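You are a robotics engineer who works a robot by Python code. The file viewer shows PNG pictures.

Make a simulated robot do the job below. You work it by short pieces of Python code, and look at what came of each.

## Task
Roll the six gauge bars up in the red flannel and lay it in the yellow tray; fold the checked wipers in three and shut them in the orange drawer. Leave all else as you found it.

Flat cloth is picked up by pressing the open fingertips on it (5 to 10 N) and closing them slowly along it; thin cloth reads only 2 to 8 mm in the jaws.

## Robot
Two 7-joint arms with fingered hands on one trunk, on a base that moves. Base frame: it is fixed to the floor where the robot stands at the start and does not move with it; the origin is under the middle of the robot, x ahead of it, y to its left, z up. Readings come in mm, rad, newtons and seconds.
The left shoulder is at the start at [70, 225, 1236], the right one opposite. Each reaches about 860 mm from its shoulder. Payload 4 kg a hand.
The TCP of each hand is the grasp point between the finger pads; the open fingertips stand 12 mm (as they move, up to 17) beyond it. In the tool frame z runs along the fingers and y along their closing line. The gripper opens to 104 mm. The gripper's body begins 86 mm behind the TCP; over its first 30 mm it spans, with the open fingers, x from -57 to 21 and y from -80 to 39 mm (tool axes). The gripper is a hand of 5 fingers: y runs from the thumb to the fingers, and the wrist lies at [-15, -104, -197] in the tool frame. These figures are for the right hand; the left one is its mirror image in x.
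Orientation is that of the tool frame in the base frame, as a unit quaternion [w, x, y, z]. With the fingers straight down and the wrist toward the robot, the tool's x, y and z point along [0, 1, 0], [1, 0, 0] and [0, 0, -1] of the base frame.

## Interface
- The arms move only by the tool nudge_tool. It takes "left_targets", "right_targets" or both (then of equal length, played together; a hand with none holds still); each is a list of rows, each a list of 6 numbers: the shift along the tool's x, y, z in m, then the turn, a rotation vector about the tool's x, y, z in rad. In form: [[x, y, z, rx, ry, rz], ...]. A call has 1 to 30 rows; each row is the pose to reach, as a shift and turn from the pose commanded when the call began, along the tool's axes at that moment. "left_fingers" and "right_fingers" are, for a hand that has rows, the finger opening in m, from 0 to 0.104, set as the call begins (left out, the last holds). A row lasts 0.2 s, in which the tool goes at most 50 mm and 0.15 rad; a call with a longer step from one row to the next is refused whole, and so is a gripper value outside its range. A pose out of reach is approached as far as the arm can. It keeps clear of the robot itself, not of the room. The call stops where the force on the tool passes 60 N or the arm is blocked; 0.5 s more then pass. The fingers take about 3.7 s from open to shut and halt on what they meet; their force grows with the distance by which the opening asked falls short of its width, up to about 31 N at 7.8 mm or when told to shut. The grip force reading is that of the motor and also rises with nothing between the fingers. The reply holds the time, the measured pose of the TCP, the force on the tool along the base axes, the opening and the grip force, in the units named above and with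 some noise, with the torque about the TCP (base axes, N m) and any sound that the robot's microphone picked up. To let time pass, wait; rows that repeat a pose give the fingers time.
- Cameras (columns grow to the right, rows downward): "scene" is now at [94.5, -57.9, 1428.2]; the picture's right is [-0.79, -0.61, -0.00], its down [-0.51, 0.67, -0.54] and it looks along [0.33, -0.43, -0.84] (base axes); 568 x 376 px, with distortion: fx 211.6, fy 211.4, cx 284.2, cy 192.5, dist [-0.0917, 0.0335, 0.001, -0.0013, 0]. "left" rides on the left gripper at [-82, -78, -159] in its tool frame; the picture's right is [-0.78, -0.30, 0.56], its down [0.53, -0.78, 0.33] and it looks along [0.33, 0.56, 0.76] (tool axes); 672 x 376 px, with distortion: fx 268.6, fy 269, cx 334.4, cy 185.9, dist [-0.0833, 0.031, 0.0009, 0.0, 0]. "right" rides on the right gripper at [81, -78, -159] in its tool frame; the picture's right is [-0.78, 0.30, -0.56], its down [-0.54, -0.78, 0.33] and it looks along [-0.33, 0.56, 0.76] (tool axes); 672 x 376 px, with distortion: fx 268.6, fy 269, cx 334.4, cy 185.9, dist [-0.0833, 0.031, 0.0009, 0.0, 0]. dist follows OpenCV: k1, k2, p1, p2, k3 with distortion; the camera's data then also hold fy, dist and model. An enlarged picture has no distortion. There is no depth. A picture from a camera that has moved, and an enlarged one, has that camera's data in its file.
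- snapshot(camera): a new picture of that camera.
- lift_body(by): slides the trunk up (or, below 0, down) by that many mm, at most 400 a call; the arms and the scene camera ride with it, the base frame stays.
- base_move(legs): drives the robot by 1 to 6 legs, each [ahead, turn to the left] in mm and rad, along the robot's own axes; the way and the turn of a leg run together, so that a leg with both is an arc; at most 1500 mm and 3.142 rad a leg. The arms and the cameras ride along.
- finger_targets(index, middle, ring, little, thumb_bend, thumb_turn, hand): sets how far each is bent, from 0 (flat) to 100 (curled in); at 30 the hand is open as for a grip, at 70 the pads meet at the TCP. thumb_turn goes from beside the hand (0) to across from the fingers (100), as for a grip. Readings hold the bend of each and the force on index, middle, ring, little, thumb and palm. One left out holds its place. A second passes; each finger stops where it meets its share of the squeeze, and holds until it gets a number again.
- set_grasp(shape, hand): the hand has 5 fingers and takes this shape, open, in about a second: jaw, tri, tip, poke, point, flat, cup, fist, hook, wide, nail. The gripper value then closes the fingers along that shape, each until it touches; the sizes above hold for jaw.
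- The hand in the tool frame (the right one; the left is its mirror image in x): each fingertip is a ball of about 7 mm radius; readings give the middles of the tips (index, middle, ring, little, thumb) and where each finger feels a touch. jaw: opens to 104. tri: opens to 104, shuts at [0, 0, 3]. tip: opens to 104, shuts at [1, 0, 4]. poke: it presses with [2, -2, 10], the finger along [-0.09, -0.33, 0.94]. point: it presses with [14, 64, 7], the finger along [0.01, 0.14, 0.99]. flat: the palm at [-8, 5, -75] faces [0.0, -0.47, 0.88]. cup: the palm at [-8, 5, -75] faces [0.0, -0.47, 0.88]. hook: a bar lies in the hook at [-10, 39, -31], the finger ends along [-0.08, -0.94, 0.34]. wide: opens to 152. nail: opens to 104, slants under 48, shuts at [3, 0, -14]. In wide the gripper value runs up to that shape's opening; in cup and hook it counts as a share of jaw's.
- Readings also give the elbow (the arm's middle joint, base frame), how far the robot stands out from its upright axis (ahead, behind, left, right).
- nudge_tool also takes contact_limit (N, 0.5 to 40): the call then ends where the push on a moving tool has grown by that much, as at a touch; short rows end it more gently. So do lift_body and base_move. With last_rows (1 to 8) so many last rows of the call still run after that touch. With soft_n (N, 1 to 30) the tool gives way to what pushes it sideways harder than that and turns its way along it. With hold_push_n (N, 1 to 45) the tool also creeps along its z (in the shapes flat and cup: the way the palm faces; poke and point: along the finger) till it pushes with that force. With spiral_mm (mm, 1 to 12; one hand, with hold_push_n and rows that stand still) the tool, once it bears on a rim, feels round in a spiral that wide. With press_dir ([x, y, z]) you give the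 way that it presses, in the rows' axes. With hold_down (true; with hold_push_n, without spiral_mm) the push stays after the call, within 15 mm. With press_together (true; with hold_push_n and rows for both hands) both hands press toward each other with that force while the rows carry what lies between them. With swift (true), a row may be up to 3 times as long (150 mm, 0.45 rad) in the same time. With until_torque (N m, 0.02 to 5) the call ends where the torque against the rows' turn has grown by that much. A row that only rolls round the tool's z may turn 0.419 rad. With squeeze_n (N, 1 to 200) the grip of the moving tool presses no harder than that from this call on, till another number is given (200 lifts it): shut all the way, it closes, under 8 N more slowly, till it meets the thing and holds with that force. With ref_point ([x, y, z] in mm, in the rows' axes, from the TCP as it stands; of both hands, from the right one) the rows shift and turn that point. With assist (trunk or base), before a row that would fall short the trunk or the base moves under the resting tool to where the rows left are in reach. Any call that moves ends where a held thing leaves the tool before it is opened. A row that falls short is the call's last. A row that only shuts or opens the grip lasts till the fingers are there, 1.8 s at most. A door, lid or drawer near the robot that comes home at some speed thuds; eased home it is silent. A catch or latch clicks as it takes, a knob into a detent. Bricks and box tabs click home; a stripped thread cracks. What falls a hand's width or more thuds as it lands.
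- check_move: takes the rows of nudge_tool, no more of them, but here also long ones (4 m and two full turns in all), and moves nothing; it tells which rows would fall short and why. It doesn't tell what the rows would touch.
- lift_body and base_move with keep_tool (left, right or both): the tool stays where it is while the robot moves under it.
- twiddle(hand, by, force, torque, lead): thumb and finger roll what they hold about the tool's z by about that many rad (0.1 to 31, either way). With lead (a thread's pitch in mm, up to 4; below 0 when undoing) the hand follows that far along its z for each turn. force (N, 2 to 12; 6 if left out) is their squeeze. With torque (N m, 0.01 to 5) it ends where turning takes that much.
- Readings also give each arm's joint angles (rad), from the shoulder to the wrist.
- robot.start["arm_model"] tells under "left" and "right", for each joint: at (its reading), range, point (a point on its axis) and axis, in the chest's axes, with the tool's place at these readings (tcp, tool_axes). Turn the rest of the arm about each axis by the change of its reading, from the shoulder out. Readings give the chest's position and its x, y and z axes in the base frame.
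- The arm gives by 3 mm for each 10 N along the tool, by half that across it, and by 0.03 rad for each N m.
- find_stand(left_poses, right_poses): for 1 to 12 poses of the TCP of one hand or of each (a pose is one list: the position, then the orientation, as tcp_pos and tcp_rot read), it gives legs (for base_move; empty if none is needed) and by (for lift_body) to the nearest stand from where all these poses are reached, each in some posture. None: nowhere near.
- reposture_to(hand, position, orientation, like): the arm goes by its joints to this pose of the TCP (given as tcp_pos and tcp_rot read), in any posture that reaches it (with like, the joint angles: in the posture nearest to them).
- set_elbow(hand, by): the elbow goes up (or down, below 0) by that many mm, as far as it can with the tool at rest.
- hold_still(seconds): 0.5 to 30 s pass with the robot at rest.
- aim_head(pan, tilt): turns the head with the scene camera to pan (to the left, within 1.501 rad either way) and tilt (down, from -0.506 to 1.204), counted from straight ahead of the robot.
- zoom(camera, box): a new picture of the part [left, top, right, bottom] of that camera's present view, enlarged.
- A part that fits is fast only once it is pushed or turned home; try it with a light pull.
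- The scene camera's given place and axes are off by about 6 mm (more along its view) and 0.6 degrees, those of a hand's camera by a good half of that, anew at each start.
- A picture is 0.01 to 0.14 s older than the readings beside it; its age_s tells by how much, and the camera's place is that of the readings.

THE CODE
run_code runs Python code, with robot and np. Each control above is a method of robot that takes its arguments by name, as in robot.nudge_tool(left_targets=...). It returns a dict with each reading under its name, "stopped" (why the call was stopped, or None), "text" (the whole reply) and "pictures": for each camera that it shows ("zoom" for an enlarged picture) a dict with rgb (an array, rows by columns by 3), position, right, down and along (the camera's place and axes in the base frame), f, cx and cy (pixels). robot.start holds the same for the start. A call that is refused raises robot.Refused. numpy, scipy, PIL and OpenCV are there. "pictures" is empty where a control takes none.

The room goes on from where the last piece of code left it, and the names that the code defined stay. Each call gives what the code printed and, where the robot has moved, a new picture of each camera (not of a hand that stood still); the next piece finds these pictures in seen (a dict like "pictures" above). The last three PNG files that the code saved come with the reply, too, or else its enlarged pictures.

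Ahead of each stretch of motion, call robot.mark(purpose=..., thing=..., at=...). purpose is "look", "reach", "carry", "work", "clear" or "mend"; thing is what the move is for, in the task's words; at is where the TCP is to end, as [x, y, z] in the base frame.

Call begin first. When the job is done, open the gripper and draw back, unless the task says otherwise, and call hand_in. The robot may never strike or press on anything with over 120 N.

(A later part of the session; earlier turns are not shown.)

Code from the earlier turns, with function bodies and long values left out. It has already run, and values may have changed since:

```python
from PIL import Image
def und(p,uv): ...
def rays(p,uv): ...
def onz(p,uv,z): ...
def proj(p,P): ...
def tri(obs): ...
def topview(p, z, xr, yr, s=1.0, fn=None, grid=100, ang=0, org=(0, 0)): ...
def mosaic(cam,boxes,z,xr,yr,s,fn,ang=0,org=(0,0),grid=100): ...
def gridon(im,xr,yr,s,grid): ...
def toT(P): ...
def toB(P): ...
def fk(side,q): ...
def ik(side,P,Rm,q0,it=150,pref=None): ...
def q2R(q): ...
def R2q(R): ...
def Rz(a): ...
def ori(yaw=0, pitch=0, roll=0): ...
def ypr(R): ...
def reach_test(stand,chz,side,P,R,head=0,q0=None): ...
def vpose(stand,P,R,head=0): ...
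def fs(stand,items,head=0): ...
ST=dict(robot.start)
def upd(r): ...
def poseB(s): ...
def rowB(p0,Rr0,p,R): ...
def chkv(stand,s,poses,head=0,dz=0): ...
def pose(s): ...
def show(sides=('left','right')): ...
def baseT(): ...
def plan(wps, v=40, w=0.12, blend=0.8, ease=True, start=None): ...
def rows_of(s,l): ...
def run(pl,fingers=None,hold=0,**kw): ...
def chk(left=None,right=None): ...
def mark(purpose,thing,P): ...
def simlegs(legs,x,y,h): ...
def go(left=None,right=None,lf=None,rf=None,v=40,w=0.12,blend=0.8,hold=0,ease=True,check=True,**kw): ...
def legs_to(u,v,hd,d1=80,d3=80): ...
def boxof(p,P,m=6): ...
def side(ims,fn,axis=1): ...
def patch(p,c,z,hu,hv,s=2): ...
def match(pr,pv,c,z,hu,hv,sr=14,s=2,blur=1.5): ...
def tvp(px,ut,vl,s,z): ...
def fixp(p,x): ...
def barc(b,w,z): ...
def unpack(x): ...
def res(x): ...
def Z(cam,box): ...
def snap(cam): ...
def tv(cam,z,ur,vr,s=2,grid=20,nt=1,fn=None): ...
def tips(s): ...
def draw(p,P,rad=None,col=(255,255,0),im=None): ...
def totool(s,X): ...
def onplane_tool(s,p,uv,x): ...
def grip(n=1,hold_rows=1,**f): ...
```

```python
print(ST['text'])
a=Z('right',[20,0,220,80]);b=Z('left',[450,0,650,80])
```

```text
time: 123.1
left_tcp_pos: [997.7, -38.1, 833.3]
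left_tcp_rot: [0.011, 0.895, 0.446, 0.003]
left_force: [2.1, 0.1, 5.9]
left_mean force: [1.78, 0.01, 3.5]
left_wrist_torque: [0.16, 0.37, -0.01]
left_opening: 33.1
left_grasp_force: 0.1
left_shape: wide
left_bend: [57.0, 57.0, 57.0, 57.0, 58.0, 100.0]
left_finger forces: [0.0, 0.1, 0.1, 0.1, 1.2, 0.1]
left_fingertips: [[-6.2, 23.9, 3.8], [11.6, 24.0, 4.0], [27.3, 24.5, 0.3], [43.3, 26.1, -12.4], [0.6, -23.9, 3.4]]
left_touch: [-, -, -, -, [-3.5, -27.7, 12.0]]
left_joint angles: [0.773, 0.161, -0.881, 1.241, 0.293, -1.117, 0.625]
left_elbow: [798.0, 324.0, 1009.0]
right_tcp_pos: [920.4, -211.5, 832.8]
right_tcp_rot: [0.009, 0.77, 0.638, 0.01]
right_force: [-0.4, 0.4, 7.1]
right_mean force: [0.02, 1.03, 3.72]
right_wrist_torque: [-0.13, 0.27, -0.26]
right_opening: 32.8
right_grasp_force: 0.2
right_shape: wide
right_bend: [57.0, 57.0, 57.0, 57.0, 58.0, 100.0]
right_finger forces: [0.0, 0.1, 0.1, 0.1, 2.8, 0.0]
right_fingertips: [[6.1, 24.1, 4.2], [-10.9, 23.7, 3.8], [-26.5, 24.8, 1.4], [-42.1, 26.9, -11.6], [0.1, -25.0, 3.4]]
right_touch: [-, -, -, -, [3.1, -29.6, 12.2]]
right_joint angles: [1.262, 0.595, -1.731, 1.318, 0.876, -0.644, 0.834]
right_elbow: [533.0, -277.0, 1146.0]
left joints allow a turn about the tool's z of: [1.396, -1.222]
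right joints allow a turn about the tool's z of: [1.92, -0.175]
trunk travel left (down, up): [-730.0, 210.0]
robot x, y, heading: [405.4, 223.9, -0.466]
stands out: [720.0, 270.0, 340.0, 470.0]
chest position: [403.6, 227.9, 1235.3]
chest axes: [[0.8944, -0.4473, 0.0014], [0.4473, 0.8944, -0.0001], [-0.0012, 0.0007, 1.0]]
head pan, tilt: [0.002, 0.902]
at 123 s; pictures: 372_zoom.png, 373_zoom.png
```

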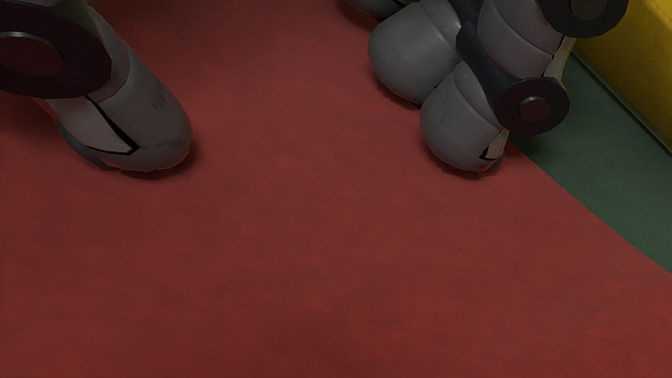

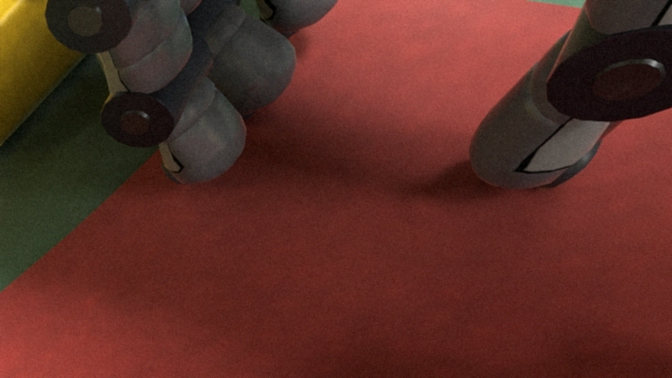

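```python
def pinch(shift,n=6,hold=3,push=6,sq=None,to=0):
    a={}
    for s,d in shift.items():
        a[s+'_targets']=[[0,d/1000*min(1,(i+1)/n),0,0,0,0] for i in range(n+hold)];a[s+'_fingers']=to/1000
    if sq: a['squeeze_n']=sq
    return upd(robot.nudge_tool(**a,hold_push_n=push))
pinch({'left':-16,'right':-16},sq=20);show()
a=Z('right',[0,0,220,120]);b=Z('left',[450,0,670,120]);c=Z('right',[230,160,430,320])
```

```text
t 125.4 stopped None
left [913.7 369.9 832.6] ypr [-13.2   1.5  -0.4] open 0.0 grip 19.1 F [1.5 1.4 4.6] ff [0.0, 0.0, 0.0, 0.1, 0.1, 0.0] elb [ 592.  628. 1001.] q [0.74, 0.19, -0.88, 1.32, 0.28, -1.15, 0.65]
right [911.2 173.8 831.9] ypr [13.   1.6  0.3] open 0.0 grip 20.0 F [-1.   0.3  5.5] ff [0.0, 0.0, 0.0, 0.0, 0.0, 0.0] elb [ 589.  -51. 1144.] q [1.25, 0.64, -1.72, 1.4, 0.82, -0.66, 0.89]
  > left joints allow a turn about the tool's z of: [1.571, -1.222]
  > right joints allow a turn about the tool's z of: [2.094, -0.175]
at 126 s; pictures: scene, right, left, 375_zoom.png, 376_zoom.png, 377_zoom.png
```

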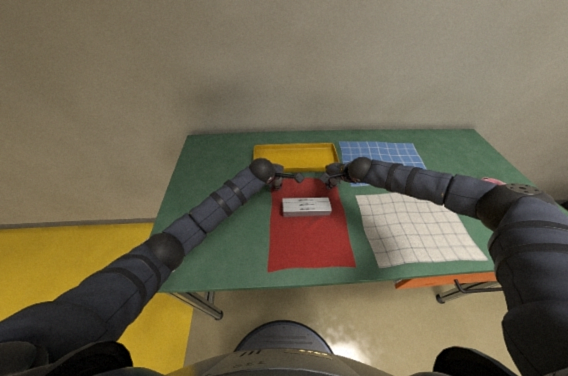

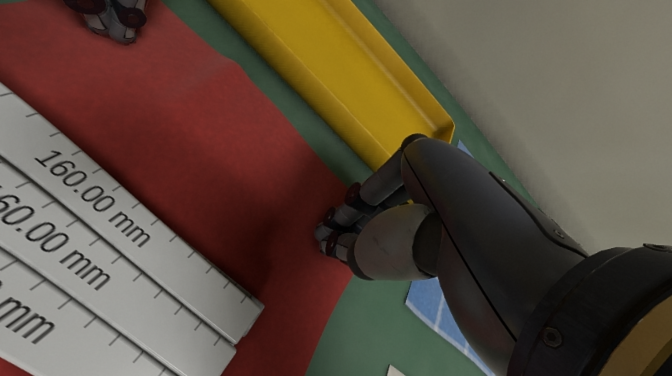

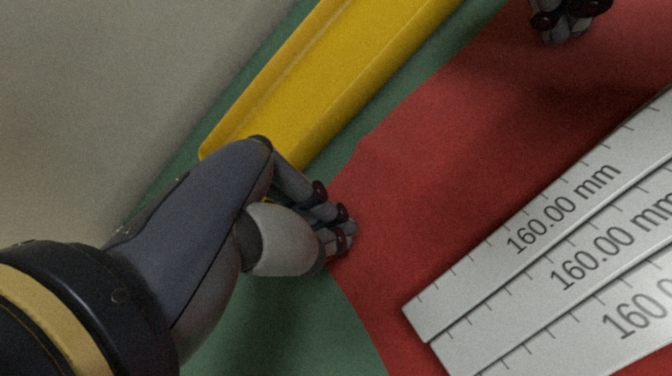

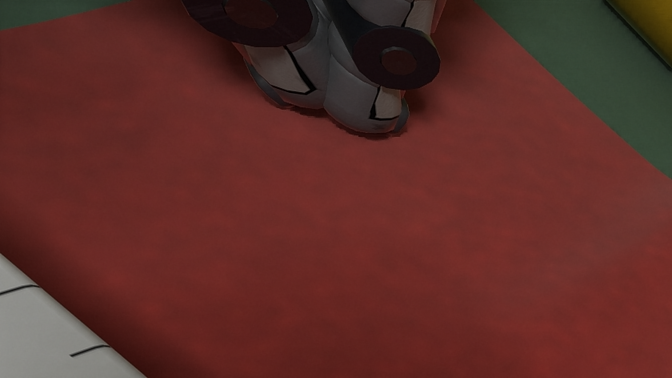

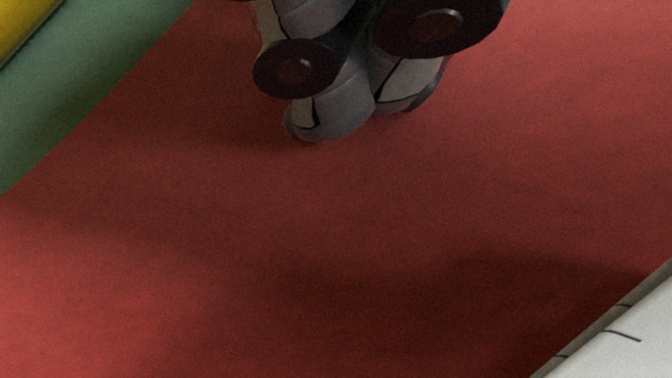

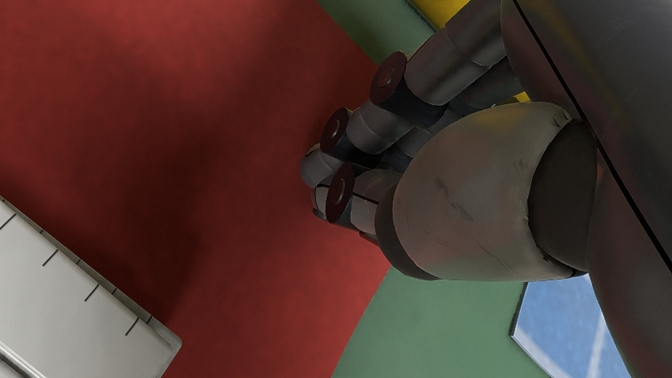

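```python
side([tv('left',825,(820,1020),(200,460),2.5),tv('right',825,(820,1020),(80,340),2.5)],'a.png')
tv('scene',825,(570,1020),(80,460),2,fn='b.png')
print(ST['text'])
```

```text
time: 125.4
left_tcp_pos: [985.3, -28.5, 832.6]
left_tcp_rot: [0.013, 0.894, 0.447, 0.003]
left_force: [2.0, 0.7, 4.6]
left_mean force: [-0.04, 0.79, 5.27]
left_wrist_torque: [0.0, 0.15, 0.03]
left_opening: 0.0
left_grasp_force: 19.1
left_shape: wide
left_bend: [69.0, 72.0, 72.0, 72.0, 70.0, 100.0]
left_finger forces: [0.0, 0.0, 0.0, 0.1, 0.1, 0.0]
left_fingertips: [[-5.9, 3.8, 4.5], [8.5, -0.4, 4.1], [26.8, -0.1, -0.4], [42.4, 1.4, -12.2], [0.0, -2.0, 3.0]]
left_joint angles: [0.735, 0.19, -0.881, 1.325, 0.276, -1.147, 0.648]
left_elbow: [794.0, 337.0, 1001.0]
right_tcp_pos: [904.2, -207.1, 831.9]
right_tcp_rot: [0.009, 0.77, 0.638, 0.011]
right_force: [-0.8, 0.7, 5.5]
right_mean force: [-0.16, 0.26, 6.03]
right_wrist_torque: [0.1, -0.05, -0.13]
right_opening: 0.0
right_grasp_force: 20.0
right_shape: wide
right_bend: [70.0, 71.0, 72.0, 72.0, 70.0, 100.0]
right_finger forces: [0.0, 0.0, 0.0, 0.0, 0.0, 0.0]
right_fingertips: [[6.0, 2.0, 4.0], [-11.5, 1.2, 4.3], [-26.6, -0.1, 0.3], [-42.5, 2.1, -12.1], [-1.4, -2.7, 2.5]]
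right_joint angles: [1.246, 0.641, -1.723, 1.4, 0.817, -0.665, 0.887]
right_elbow: [519.0, -284.0, 1144.0]
left joints allow a turn about the tool's z of: [1.571, -1.222]
right joints allow a turn about the tool's z of: [2.094, -0.175]
trunk travel left (down, up): [-730.0, 210.0]
robot x, y, heading: [405.4, 223.9, -0.466]
stands out: [690.0, 270.0, 350.0, 480.0]
chest position: [403.6, 227.9, 1235.2]
chest axes: [[0.8944, -0.4473, 0.0013], [0.4473, 0.8944, -0.0002], [-0.0011, 0.0007, 1.0]]
head pan, tilt: [0.002, 0.902]
at 126 s; pictures: a.png, b.png
```

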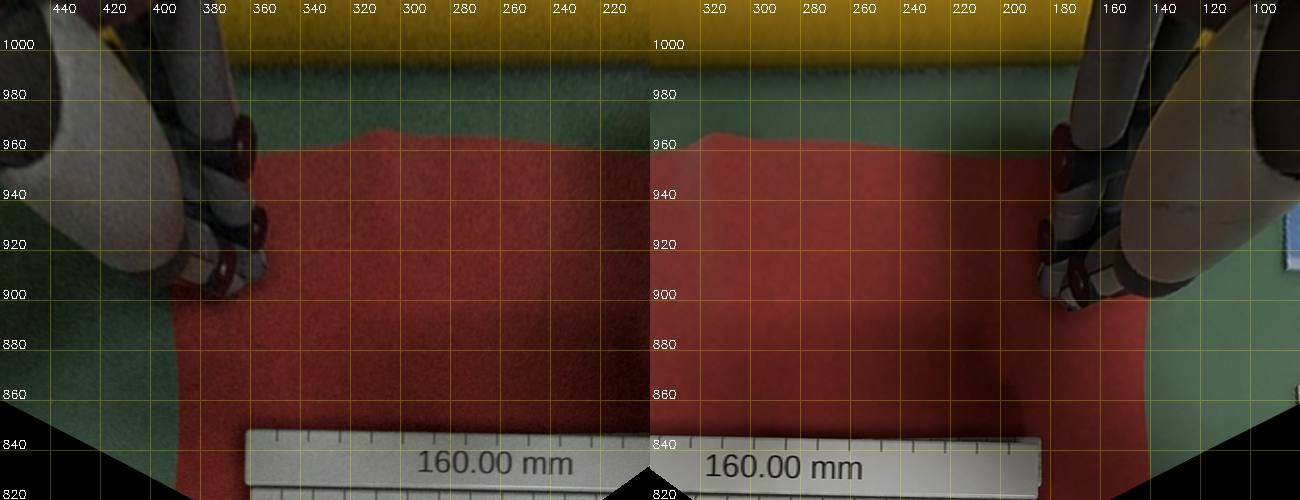

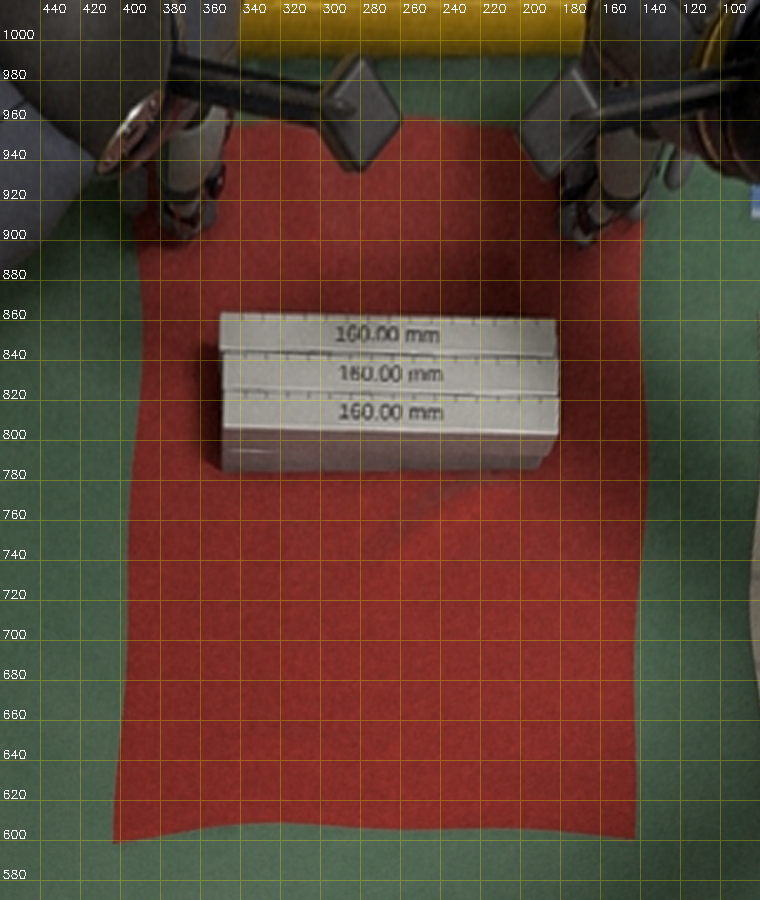

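```python
mark('mend','far end of the red flannel',(912,369,833))
go(left=[((912.5,367,843),None)],right=[((911,175,843),None)],v=10,check=False)
go(left=[((912.5,367,841),None)],right=[((911,175,841),None)],lf=66,rf=66,hold=10,check=False)
grip(n=12,left=66,right=66,hold_push_n=9);show();print(tips('left'),tips('right'))
print([l for l in ST['text'].split('\n') if 'touch' in l or 'torque' in l])
a=Z('right',[0,0,220,120]);b=Z('left',[450,0,670,120])
```

```text
t 132.5 stopped None
left [912.9 366.9 832.5] ypr [-13.1   1.3  -0.3] open 65.9 grip 0.0 F [2.1 0.6 8.1] ff [0.0, 0.1, 0.0, 0.0, 0.7, 0.0] elb [ 592.  625. 1001.] q [0.74, 0.18, -0.88, 1.32, 0.27, -1.15, 0.65]
right [911.7 176.  832.4] ypr [13.   1.2  0.2] open 67.1 grip 0.1 F [ 1.8 -0.2  9.1] ff [0.0, 0.0, 0.1, 0.0, 2.5, 0.0] elb [ 591.  -50. 1143.] q [1.24, 0.63, -1.71, 1.39, 0.83, -0.67, 0.87]
  > left joints allow a turn about the tool's z of: [1.571, -1.222]
  > right joints allow a turn about the tool's z of: [2.094, -0.175]
[[950.59 351.87 829.22]
 [954.07 368.2  829.14]
 [959.37 383.93 833.3 ]
 [964.44 398.52 845.07]
 [873.41 375.94 829.09]] [[949.51 190.16 829.16]
 [953.31 174.62 828.91]
 [956.95 157.48 833.54]
 [963.11 143.57 844.46]
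 [872.19 165.86 828.54]]
['left_wrist_torque: [0.41, 0.35, 0.06]', 'left_touch: [-, -, -, -, [-2.9, -46.3, 10.9]]', 'right_wrist_torque: [0.14, 0.33, -0.04]', 'right_touch: [-, -, -, -, [2.8, -46.3, 12.2]]']
at 133 s; pictures: scene, right, left, 388_zoom.png, 389_zoom.png
```

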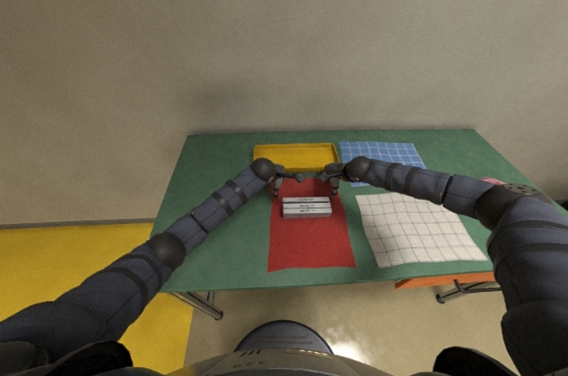

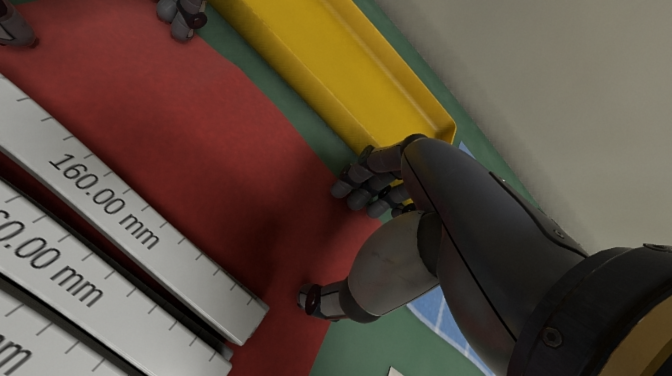

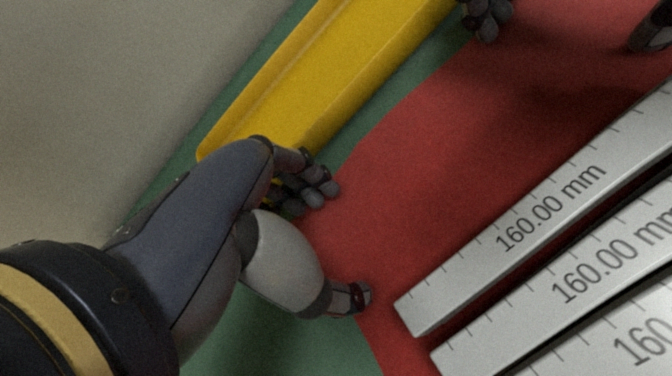

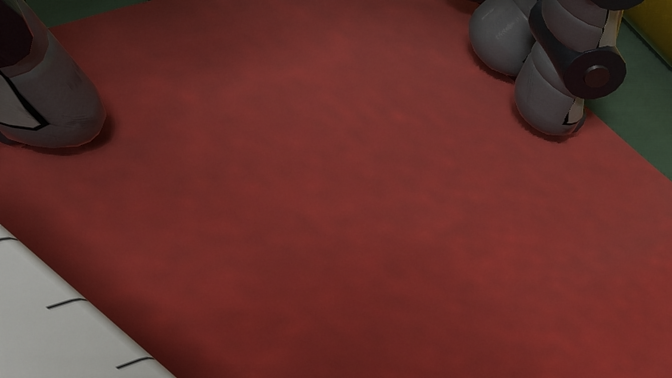

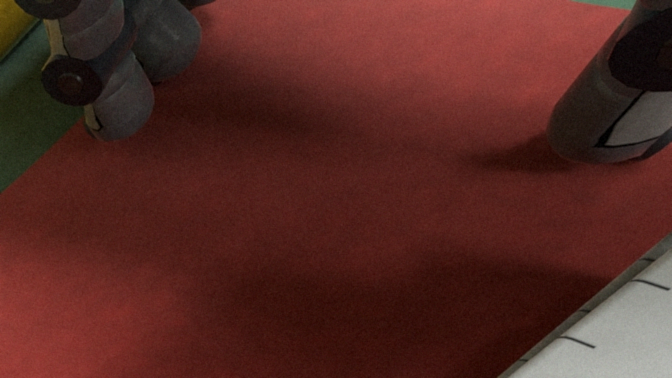

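```python
a=Z('scene',[275,185,340,228]);b=Z('right',[130,230,330,376]);c=Z('left',[350,230,560,376])
```

```text
at 133 s; pictures: 391_zoom.png, 392_zoom.png, 393_zoom.png
```

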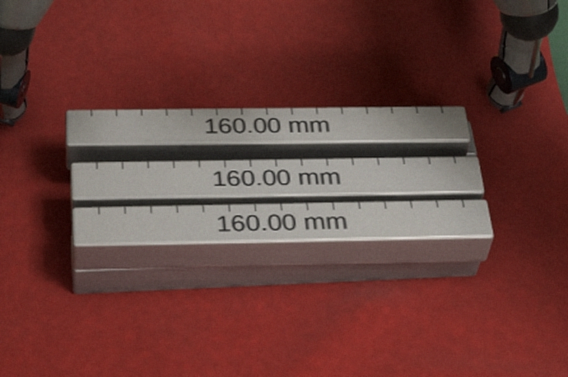

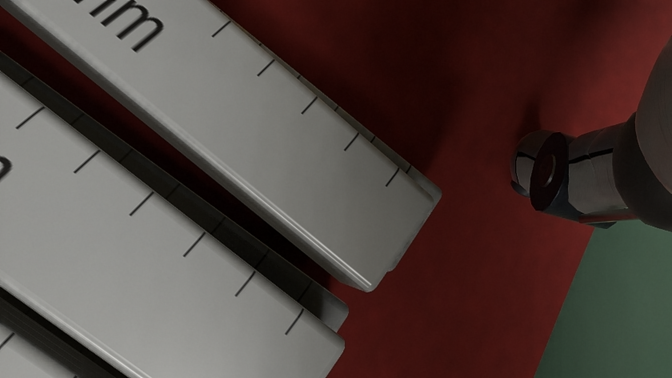

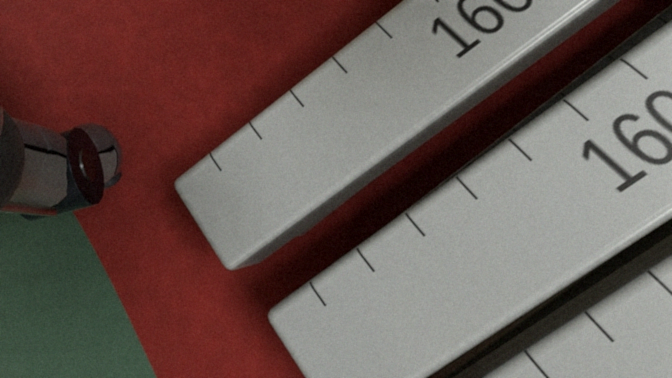

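```python
im0=tv('scene',858,(740,900),(150,390),2.5)
pinch({'left':-10,'right':-10},n=4,hold=0,push=9,sq=7,to=46);show()
side([im0,tv('scene',858,(740,900),(150,390),2.5)],'a.png')
side([Z('right',[0,0,260,146])['rgb'],Z('left',[412,0,672,146])['rgb']],'b.png')
```

```text
t 133.8 stopped None
left [901.4 369.  832.9] ypr [-12.9   1.3  -0.4] open 44.1 grip 0.0 F [-0.4  0.5  8.5] ff [0.1, 0.0, 0.0, 0.1, 2.5, 0.1] elb [585. 630. 996.] q [0.71, 0.2, -0.88, 1.37, 0.26, -1.17, 0.67]
right [900.4 173.8 832.1] ypr [13.   1.4  0.2] open 44.5 grip 0.1 F [-0.1  1.   9. ] ff [0.0, 0.0, 0.0, 0.0, 3.4, 0.0] elb [ 584.  -57. 1142.] q [1.23, 0.66, -1.71, 1.44, 0.79, -0.69, 0.9]
  > left joints allow a turn about the tool's z of: [1.571, -1.222]
  > right joints allow a turn about the tool's z of: [2.094, -0.349]
at 134 s; pictures: scene, right, left, a.png, b.png
```

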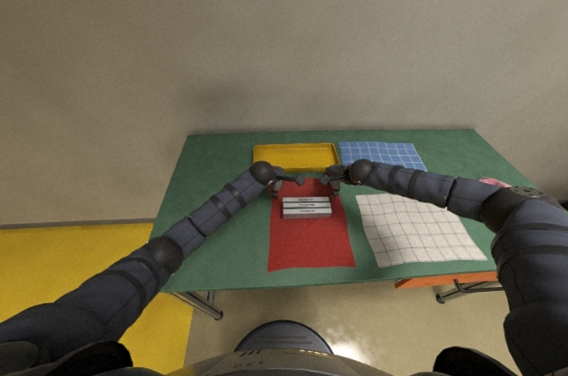

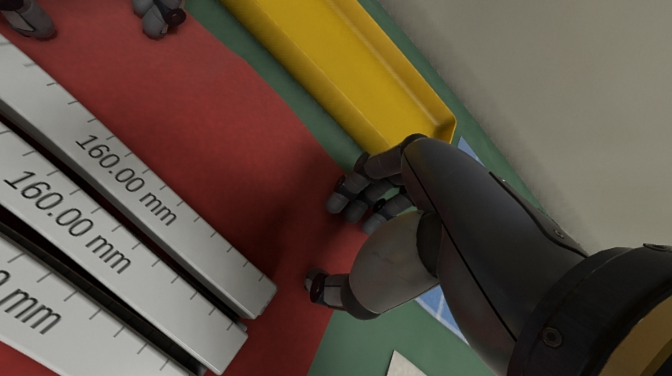

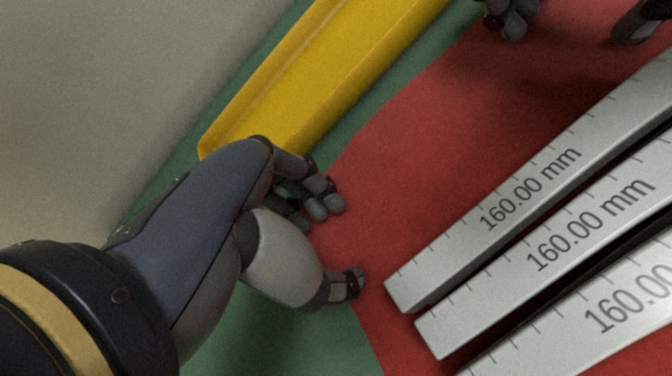

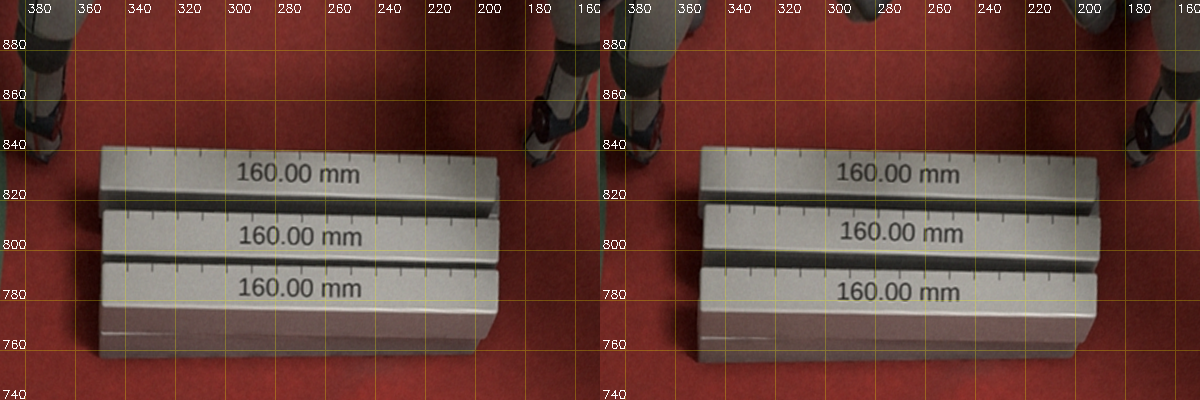

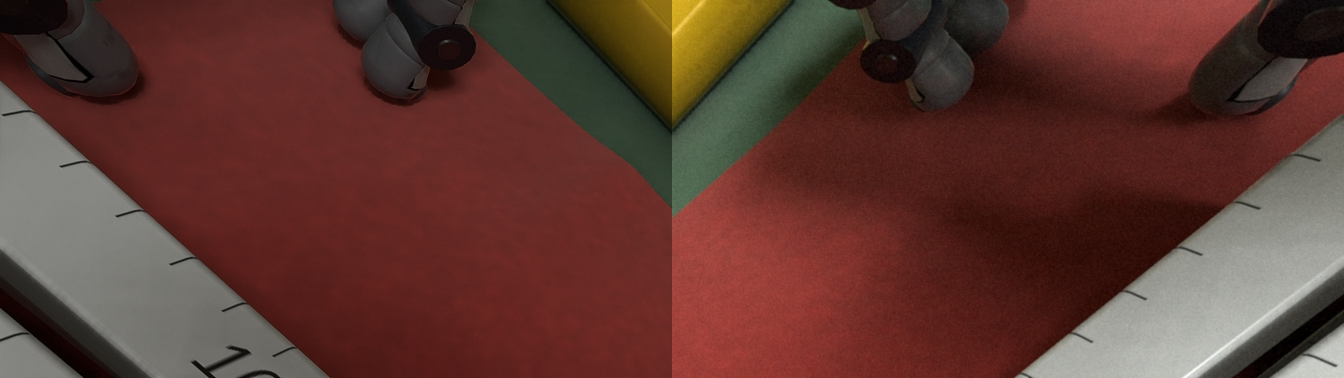

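```python
def touch():
    for l in ST['text'].split('\n'):
        if '_touch' in l or 'torque' in l: print('  ',l)
go(left=[((905,368,841),None),((926,364,840),ori(-13,-2.5)),((926,364,835),None)],right=[((904,174,841),None),((925,178,840),ori(13,-2.5)),((925,178,835),None)],lf=38,rf=38,v=[10,25,8],check=False)
grip(n=6,left=38,right=38,hold_push_n=8);show();touch();print(tips('left'),tips('right'))
tv('scene',858,(740,900),(150,390),2.5,fn='a.png');
```

```text
t 137.0 stopped None
left [926.6 363.7 833.5] ypr [-13.1  -1.5   0.1] open 37.8 grip 0.0 F [-0.9 -0.8  7.5] ff [0.0, 0.3, 0.0, 0.0, 0.0, 0.0] elb [ 605.  607. 1014.] q [0.79, 0.13, -0.87, 1.2, 0.32, -1.16, 0.59]
right [925.9 177.8 832.6] ypr [13.1 -1.7 -0.4] open 37.8 grip 0.0 F [-2.  -0.8  8.7] ff [3.8, 0.0, 0.0, 0.1, 0.0, 0.0] elb [ 605.  -32. 1145.] q [1.26, 0.57, -1.72, 1.28, 0.96, -0.7, 0.74]
  > left joints allow a turn about the tool's z of: [1.222, -1.222]
  > right joints allow a turn about the tool's z of: [1.745, -0.175]
   left_wrist_torque: [-0.03, -0.26, -0.1]
   left_touch: [-, [7.3, 24.5, 12.0], -, -, -]
   right_wrist_torque: [-0.07, -0.02, -0.15]
   right_touch: [[10.2, 28.0, 12.3], -, -, -, -]
[[951.41 351.53 828.69]
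 [954.56 368.67 828.34]
 [958.01 385.21 832.98]
 [964.38 398.49 844.93]
 [900.05 369.82 830.91]] [[949.11 188.7  827.23]
 [953.48 172.78 828.43]
 [958.71 157.49 832.19]
 [964.07 143.12 844.45]
 [899.5  171.88 830.29]]
at 137 s; pictures: scene, right, left, a.png
```

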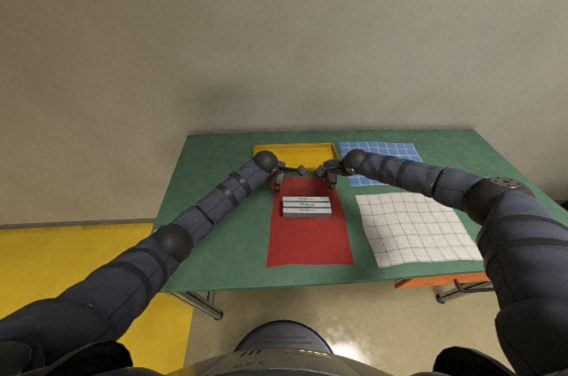

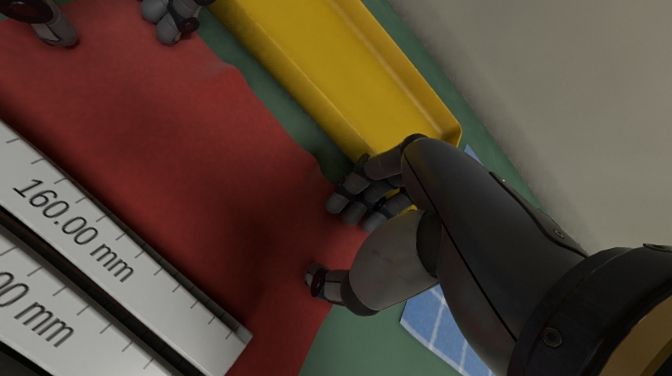

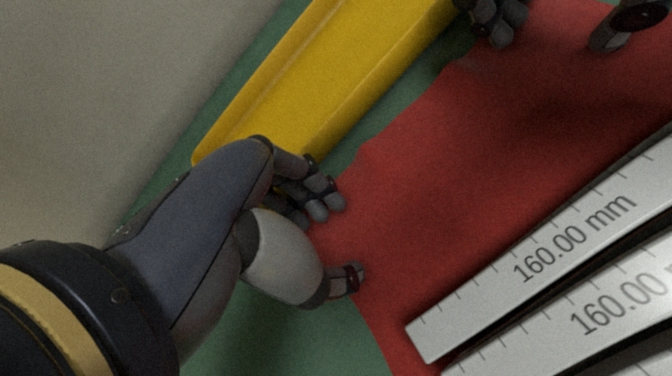

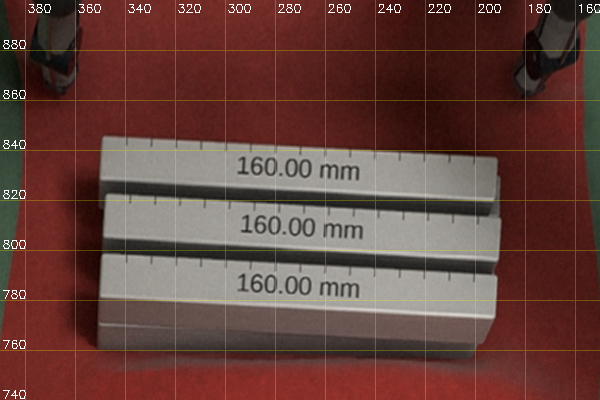

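```python
mark('work','far end of the red flannel',(908,368,833))
pinch({'left':-18,'right':-18},n=7,hold=2,push=8,sq=20);show();touch()
side([Z('right',[0,0,260,146])['rgb'],Z('left',[412,0,672,146])['rgb']],'b.png')
tv('scene',825,(570,1020),(80,460),2,fn='a.png');
```

```text
t 139.3 stopped None
left [910.  366.9 833. ] ypr [-13.2  -1.9   0.1] open 0.0 grip 20.0 F [ 2.  -3.8  6.5] ff [0.1, 0.1, 0.0, 0.0, 0.1, 0.0] elb [ 597.  618. 1005.] q [0.76, 0.16, -0.87, 1.29, 0.3, -1.2, 0.62]
right [910.3 175.7 832.4] ypr [13.1 -1.9 -0.3] open 0.0 grip 20.3 F [2.3 2.9 8. ] ff [0.1, 0.0, 0.0, 0.0, 0.0, 0.0] elb [ 596.  -44. 1146.] q [1.26, 0.61, -1.71, 1.36, 0.92, -0.72, 0.8]
  > left joints allow a turn about the tool's z of: [1.396, -1.222]
  > right joints allow a turn about the tool's z of: [1.92, -0.349]
   left_wrist_torque: [0.26, 0.11, 0.14]
   right_wrist_torque: [0.09, 0.1, 0.03]
at 140 s; pictures: scene, right, left, b.png, a.png
```

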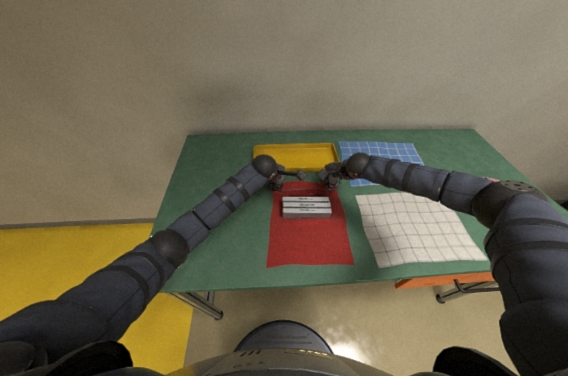

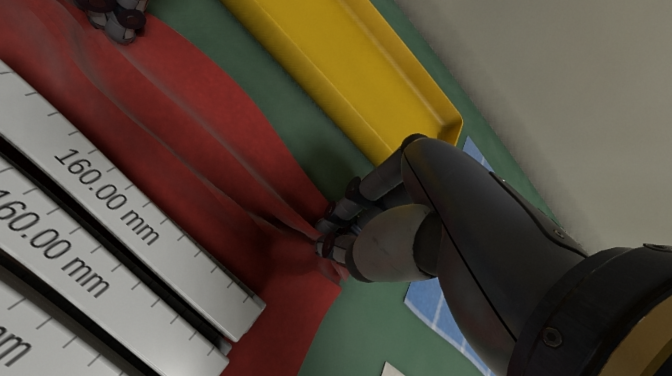

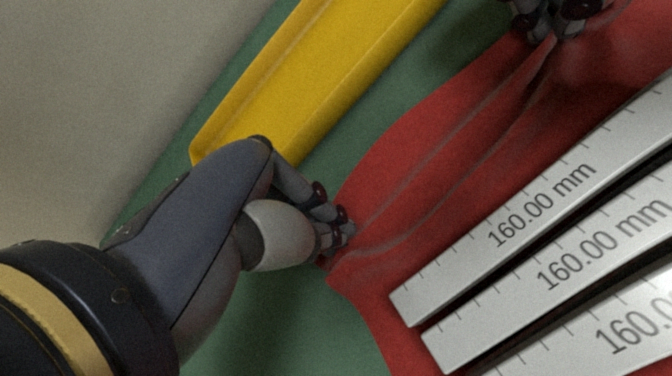

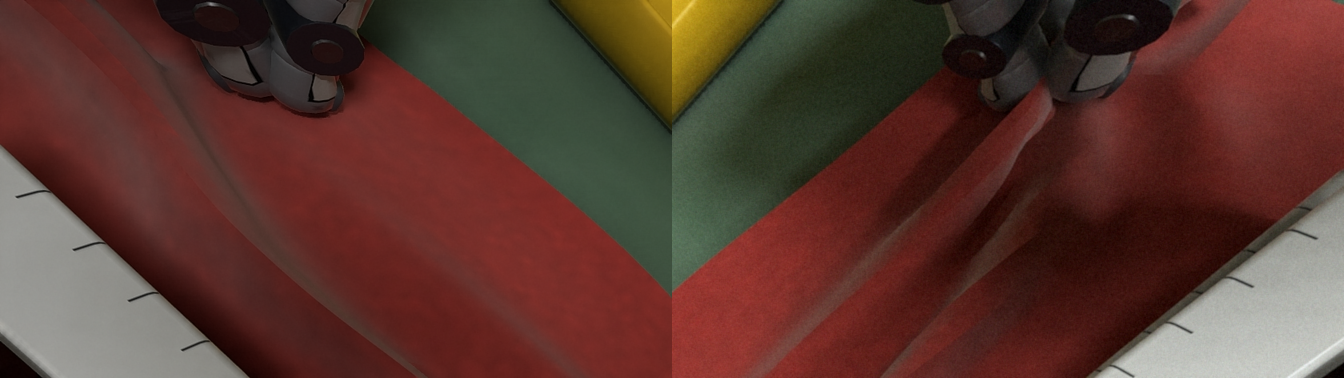

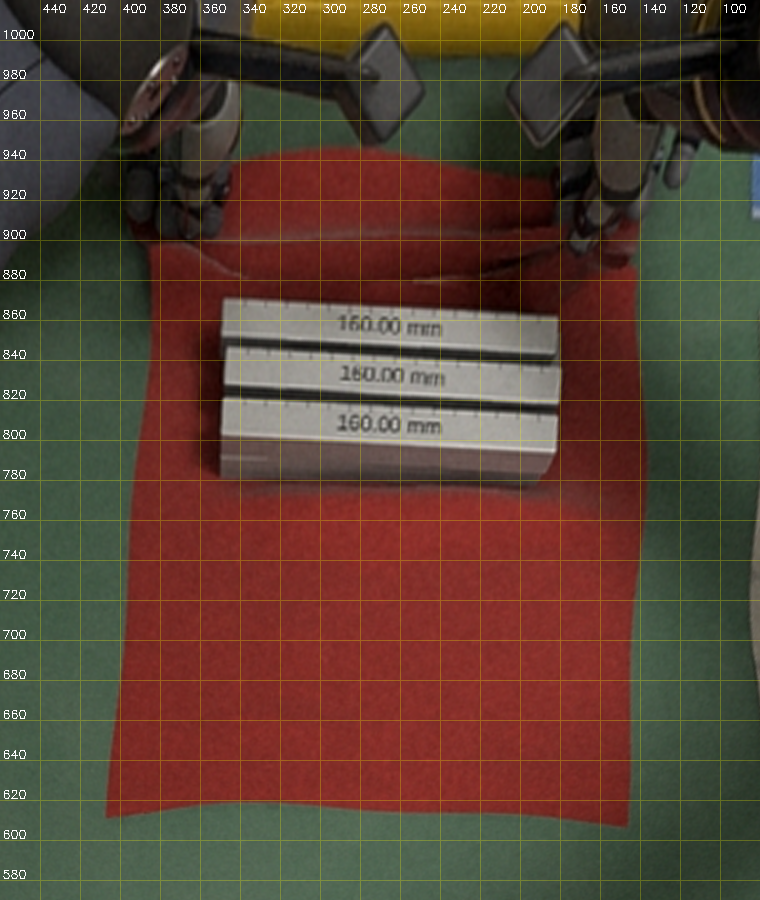

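```python
print(ST['left_fingertips'],ST['right_fingertips'],ST['left_bend'],ST['right_bend'])
go(left=[((908,365,856),None)],right=[((908,177,856),None)],v=10,check=False);show();touch()
print(ST['left_fingertips'],ST['right_fingertips'])
side([Z('right',[0,0,260,146])['rgb'],Z('left',[412,0,672,146])['rgb']],'b.png')
```

```text
[[-6.2, 1.5, 4.2], [11.4, 0.7, 4.4], [28.1, 0.2, 0.0], [43.3, 0.9, -11.8], [0.1, -4.9, 4.0]] [[6.3, 4.7, 4.6], [-10.3, 0.9, 4.2], [-27.5, 0.1, 0.0], [-43.0, 2.3, -12.0], [0.1, -7.3, 3.1]] [70.0, 71.0, 72.0, 72.0, 70.0, 100.0] [69.0, 71.0, 72.0, 72.0, 70.0, 100.0]
t 141.2 stopped None
left [908.7 366.7 850. ] ypr [-13.1  -2.3   0.4] open 0.0 grip 20.4 F [ 0.6 -1.5 -0.9] ff [0.1, 0.0, 0.0, 0.0, 0.0, 0.1] elb [ 600.  619. 1009.] q [0.77, 0.16, -0.86, 1.33, 0.31, -1.26, 0.62]
right [906.9 174.4 849.9] ypr [13.1 -2.3 -0.5] open 0.0 grip 20.0 F [ 0.8 -0.1 -0.8] ff [0.1, 0.0, 0.0, 0.1, 0.0, 0.0] elb [ 594.  -52. 1154.] q [1.28, 0.64, -1.7, 1.42, 0.93, -0.77, 0.8]
  > left joints allow a turn about the tool's z of: [1.571, -1.222]
  > right joints allow a turn about the tool's z of: [2.094, -1.396]
   left_wrist_torque: [0.27, -0.12, 0.17]
   right_wrist_torque: [0.2, -0.09, -0.04]
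[[-7.3, 3.6, 5.5], [10.8, -1.9, 2.7], [28.7, -0.8, -0.4], [43.3, 0.9, -11.8], [0.8, 1.6, 2.3]] [[5.4, 5.7, 5.1], [-13.3, -1.3, 4.7], [-27.5, 0.1, 0.0], [-43.0, 2.3, -12.0], [-0.5, -4.5, 2.8]]
at 141 s; pictures: scene, right, left, b.png
```

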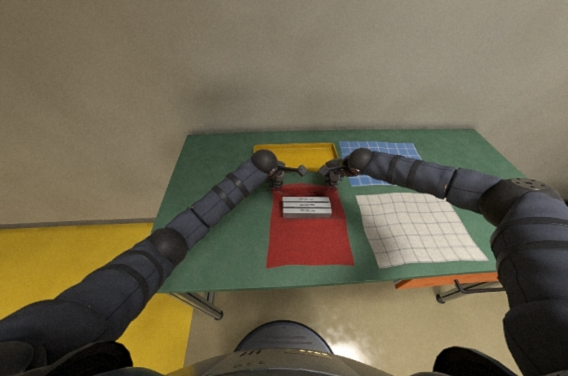

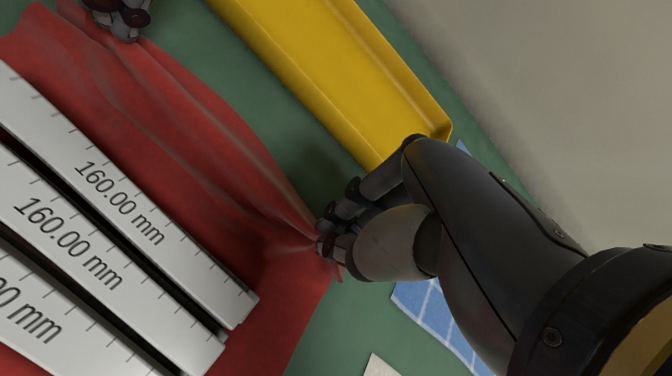

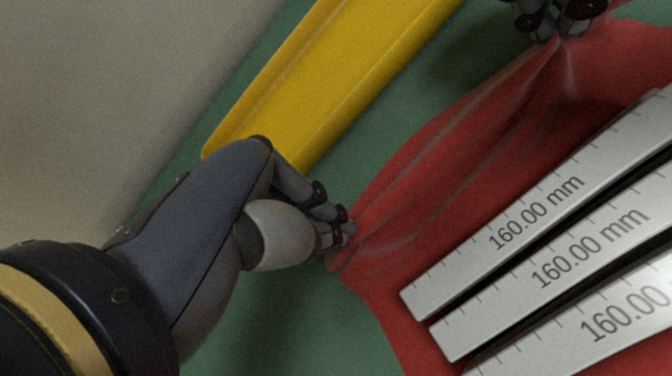

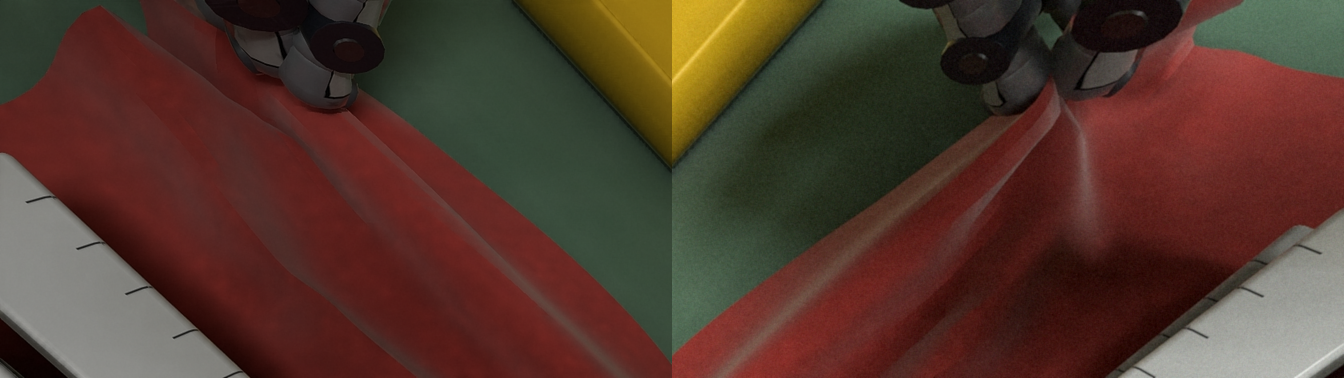

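```python
mark('work','far end of the red flannel over the bars',(808,366,872))
go(left=[((880,366,882),ori(-13,3)),((848,366,892),ori(-13,10)),((822,366,884),ori(-13,18))],right=[((878,176,882),ori(13,3)),((844,176,892),ori(13,10)),((817,176,884),ori(13,18))],v=20);show()
side([Z('right',[0,0,400,225])['rgb'],Z('left',[272,0,672,225])['rgb']],'b.png')
Image.fromarray(Z('scene',[255,160,365,235])['rgb']).save('a.png')
```

```text
t 143.6 stopped None
left [822.1 366.1 884.2] ypr [-13.1  18.1   0.1] open 0.0 grip 19.5 F [ 1.4 -0.6 -0.2] ff [0.1, 0.0, 0.0, 0.1, 0.0, 0.1] elb [525. 680. 961.] q [0.49, 0.35, -0.94, 1.9, -0.11, -1.24, 0.89]
right [816.9 176.3 884.2] ypr [12.8 18.   0.4] open 0.0 grip 20.3 F [-0.6 -0.4  0.3] ff [0.0, 0.0, 0.0, 0.0, 0.0, 0.0] elb [ 502. -125. 1130.] q [1.04, 0.96, -1.58, 2.0, 0.12, -0.81, 1.35]
  > left joints allow a turn about the tool's z of: [4.189, -1.047]
  > right joints allow a turn about the tool's z of: [2.094, -1.047]
at 144 s; pictures: scene, right, left, b.png, a.png
```

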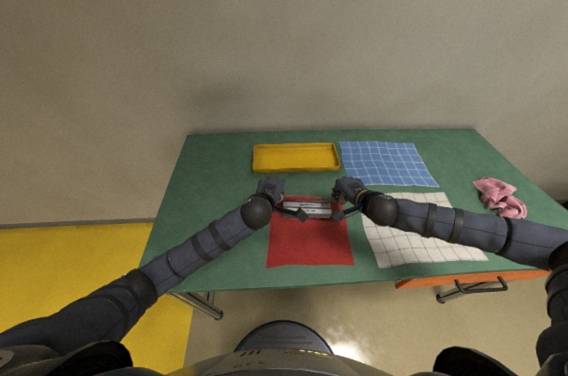

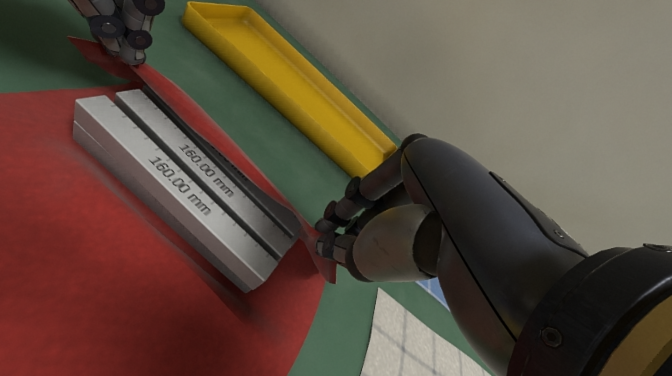

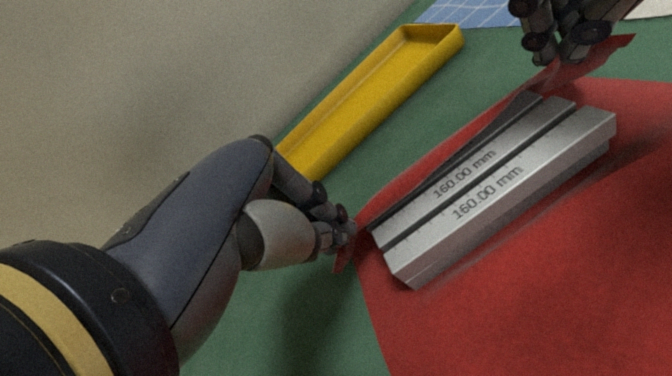

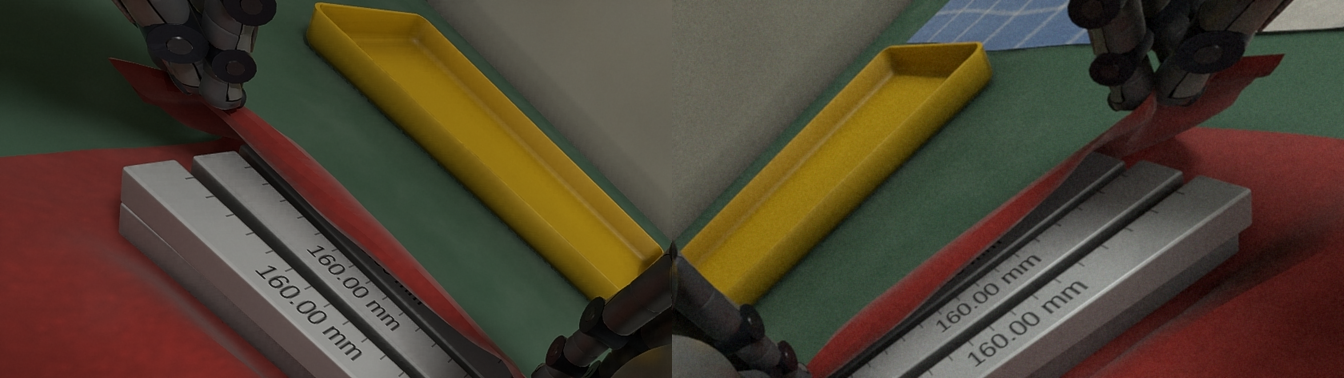

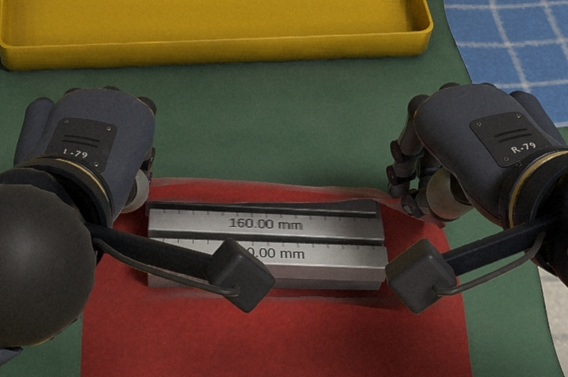

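```python
go(left=[((800,367,874),ori(-13,24))],right=[((795,175,874),ori(13,24))],v=12,hold=1);show()
side([Z('right',[0,0,400,225])['rgb'],Z('left',[272,0,672,225])['rgb']],'b.png')
Image.fromarray(Z('scene',[255,160,365,235])['rgb']).save('a.png')
```

```text
t 148.4 stopped None
left [799.9 367.3 873.4] ypr [-13.1  23.7  -0. ] open 0.0 grip 20.7 F [ 2.  -0.3  0.8] ff [0.0, 0.0, 0.0, 0.1, 0.1, 0.0] elb [493. 693. 949.] q [0.38, 0.38, -0.98, 1.96, -0.3, -1.16, 0.97]
right [795.2 174.4 874.4] ypr [13.  23.9 -0.2] open 0.0 grip 19.8 F [ 0.5 -0.1  1.5] ff [0.1, 0.0, 0.0, 0.0, 0.0, 0.0] elb [ 476. -132. 1112.] q [0.89, 1.0, -1.53, 2.06, -0.16, -0.82, 1.49]
  > left joints allow a turn about the tool's z of: [5.061, -1.047]
  > right joints allow a turn about the tool's z of: [2.094, -5.411]
at 148 s; pictures: scene, right, left, b.png, a.png
```

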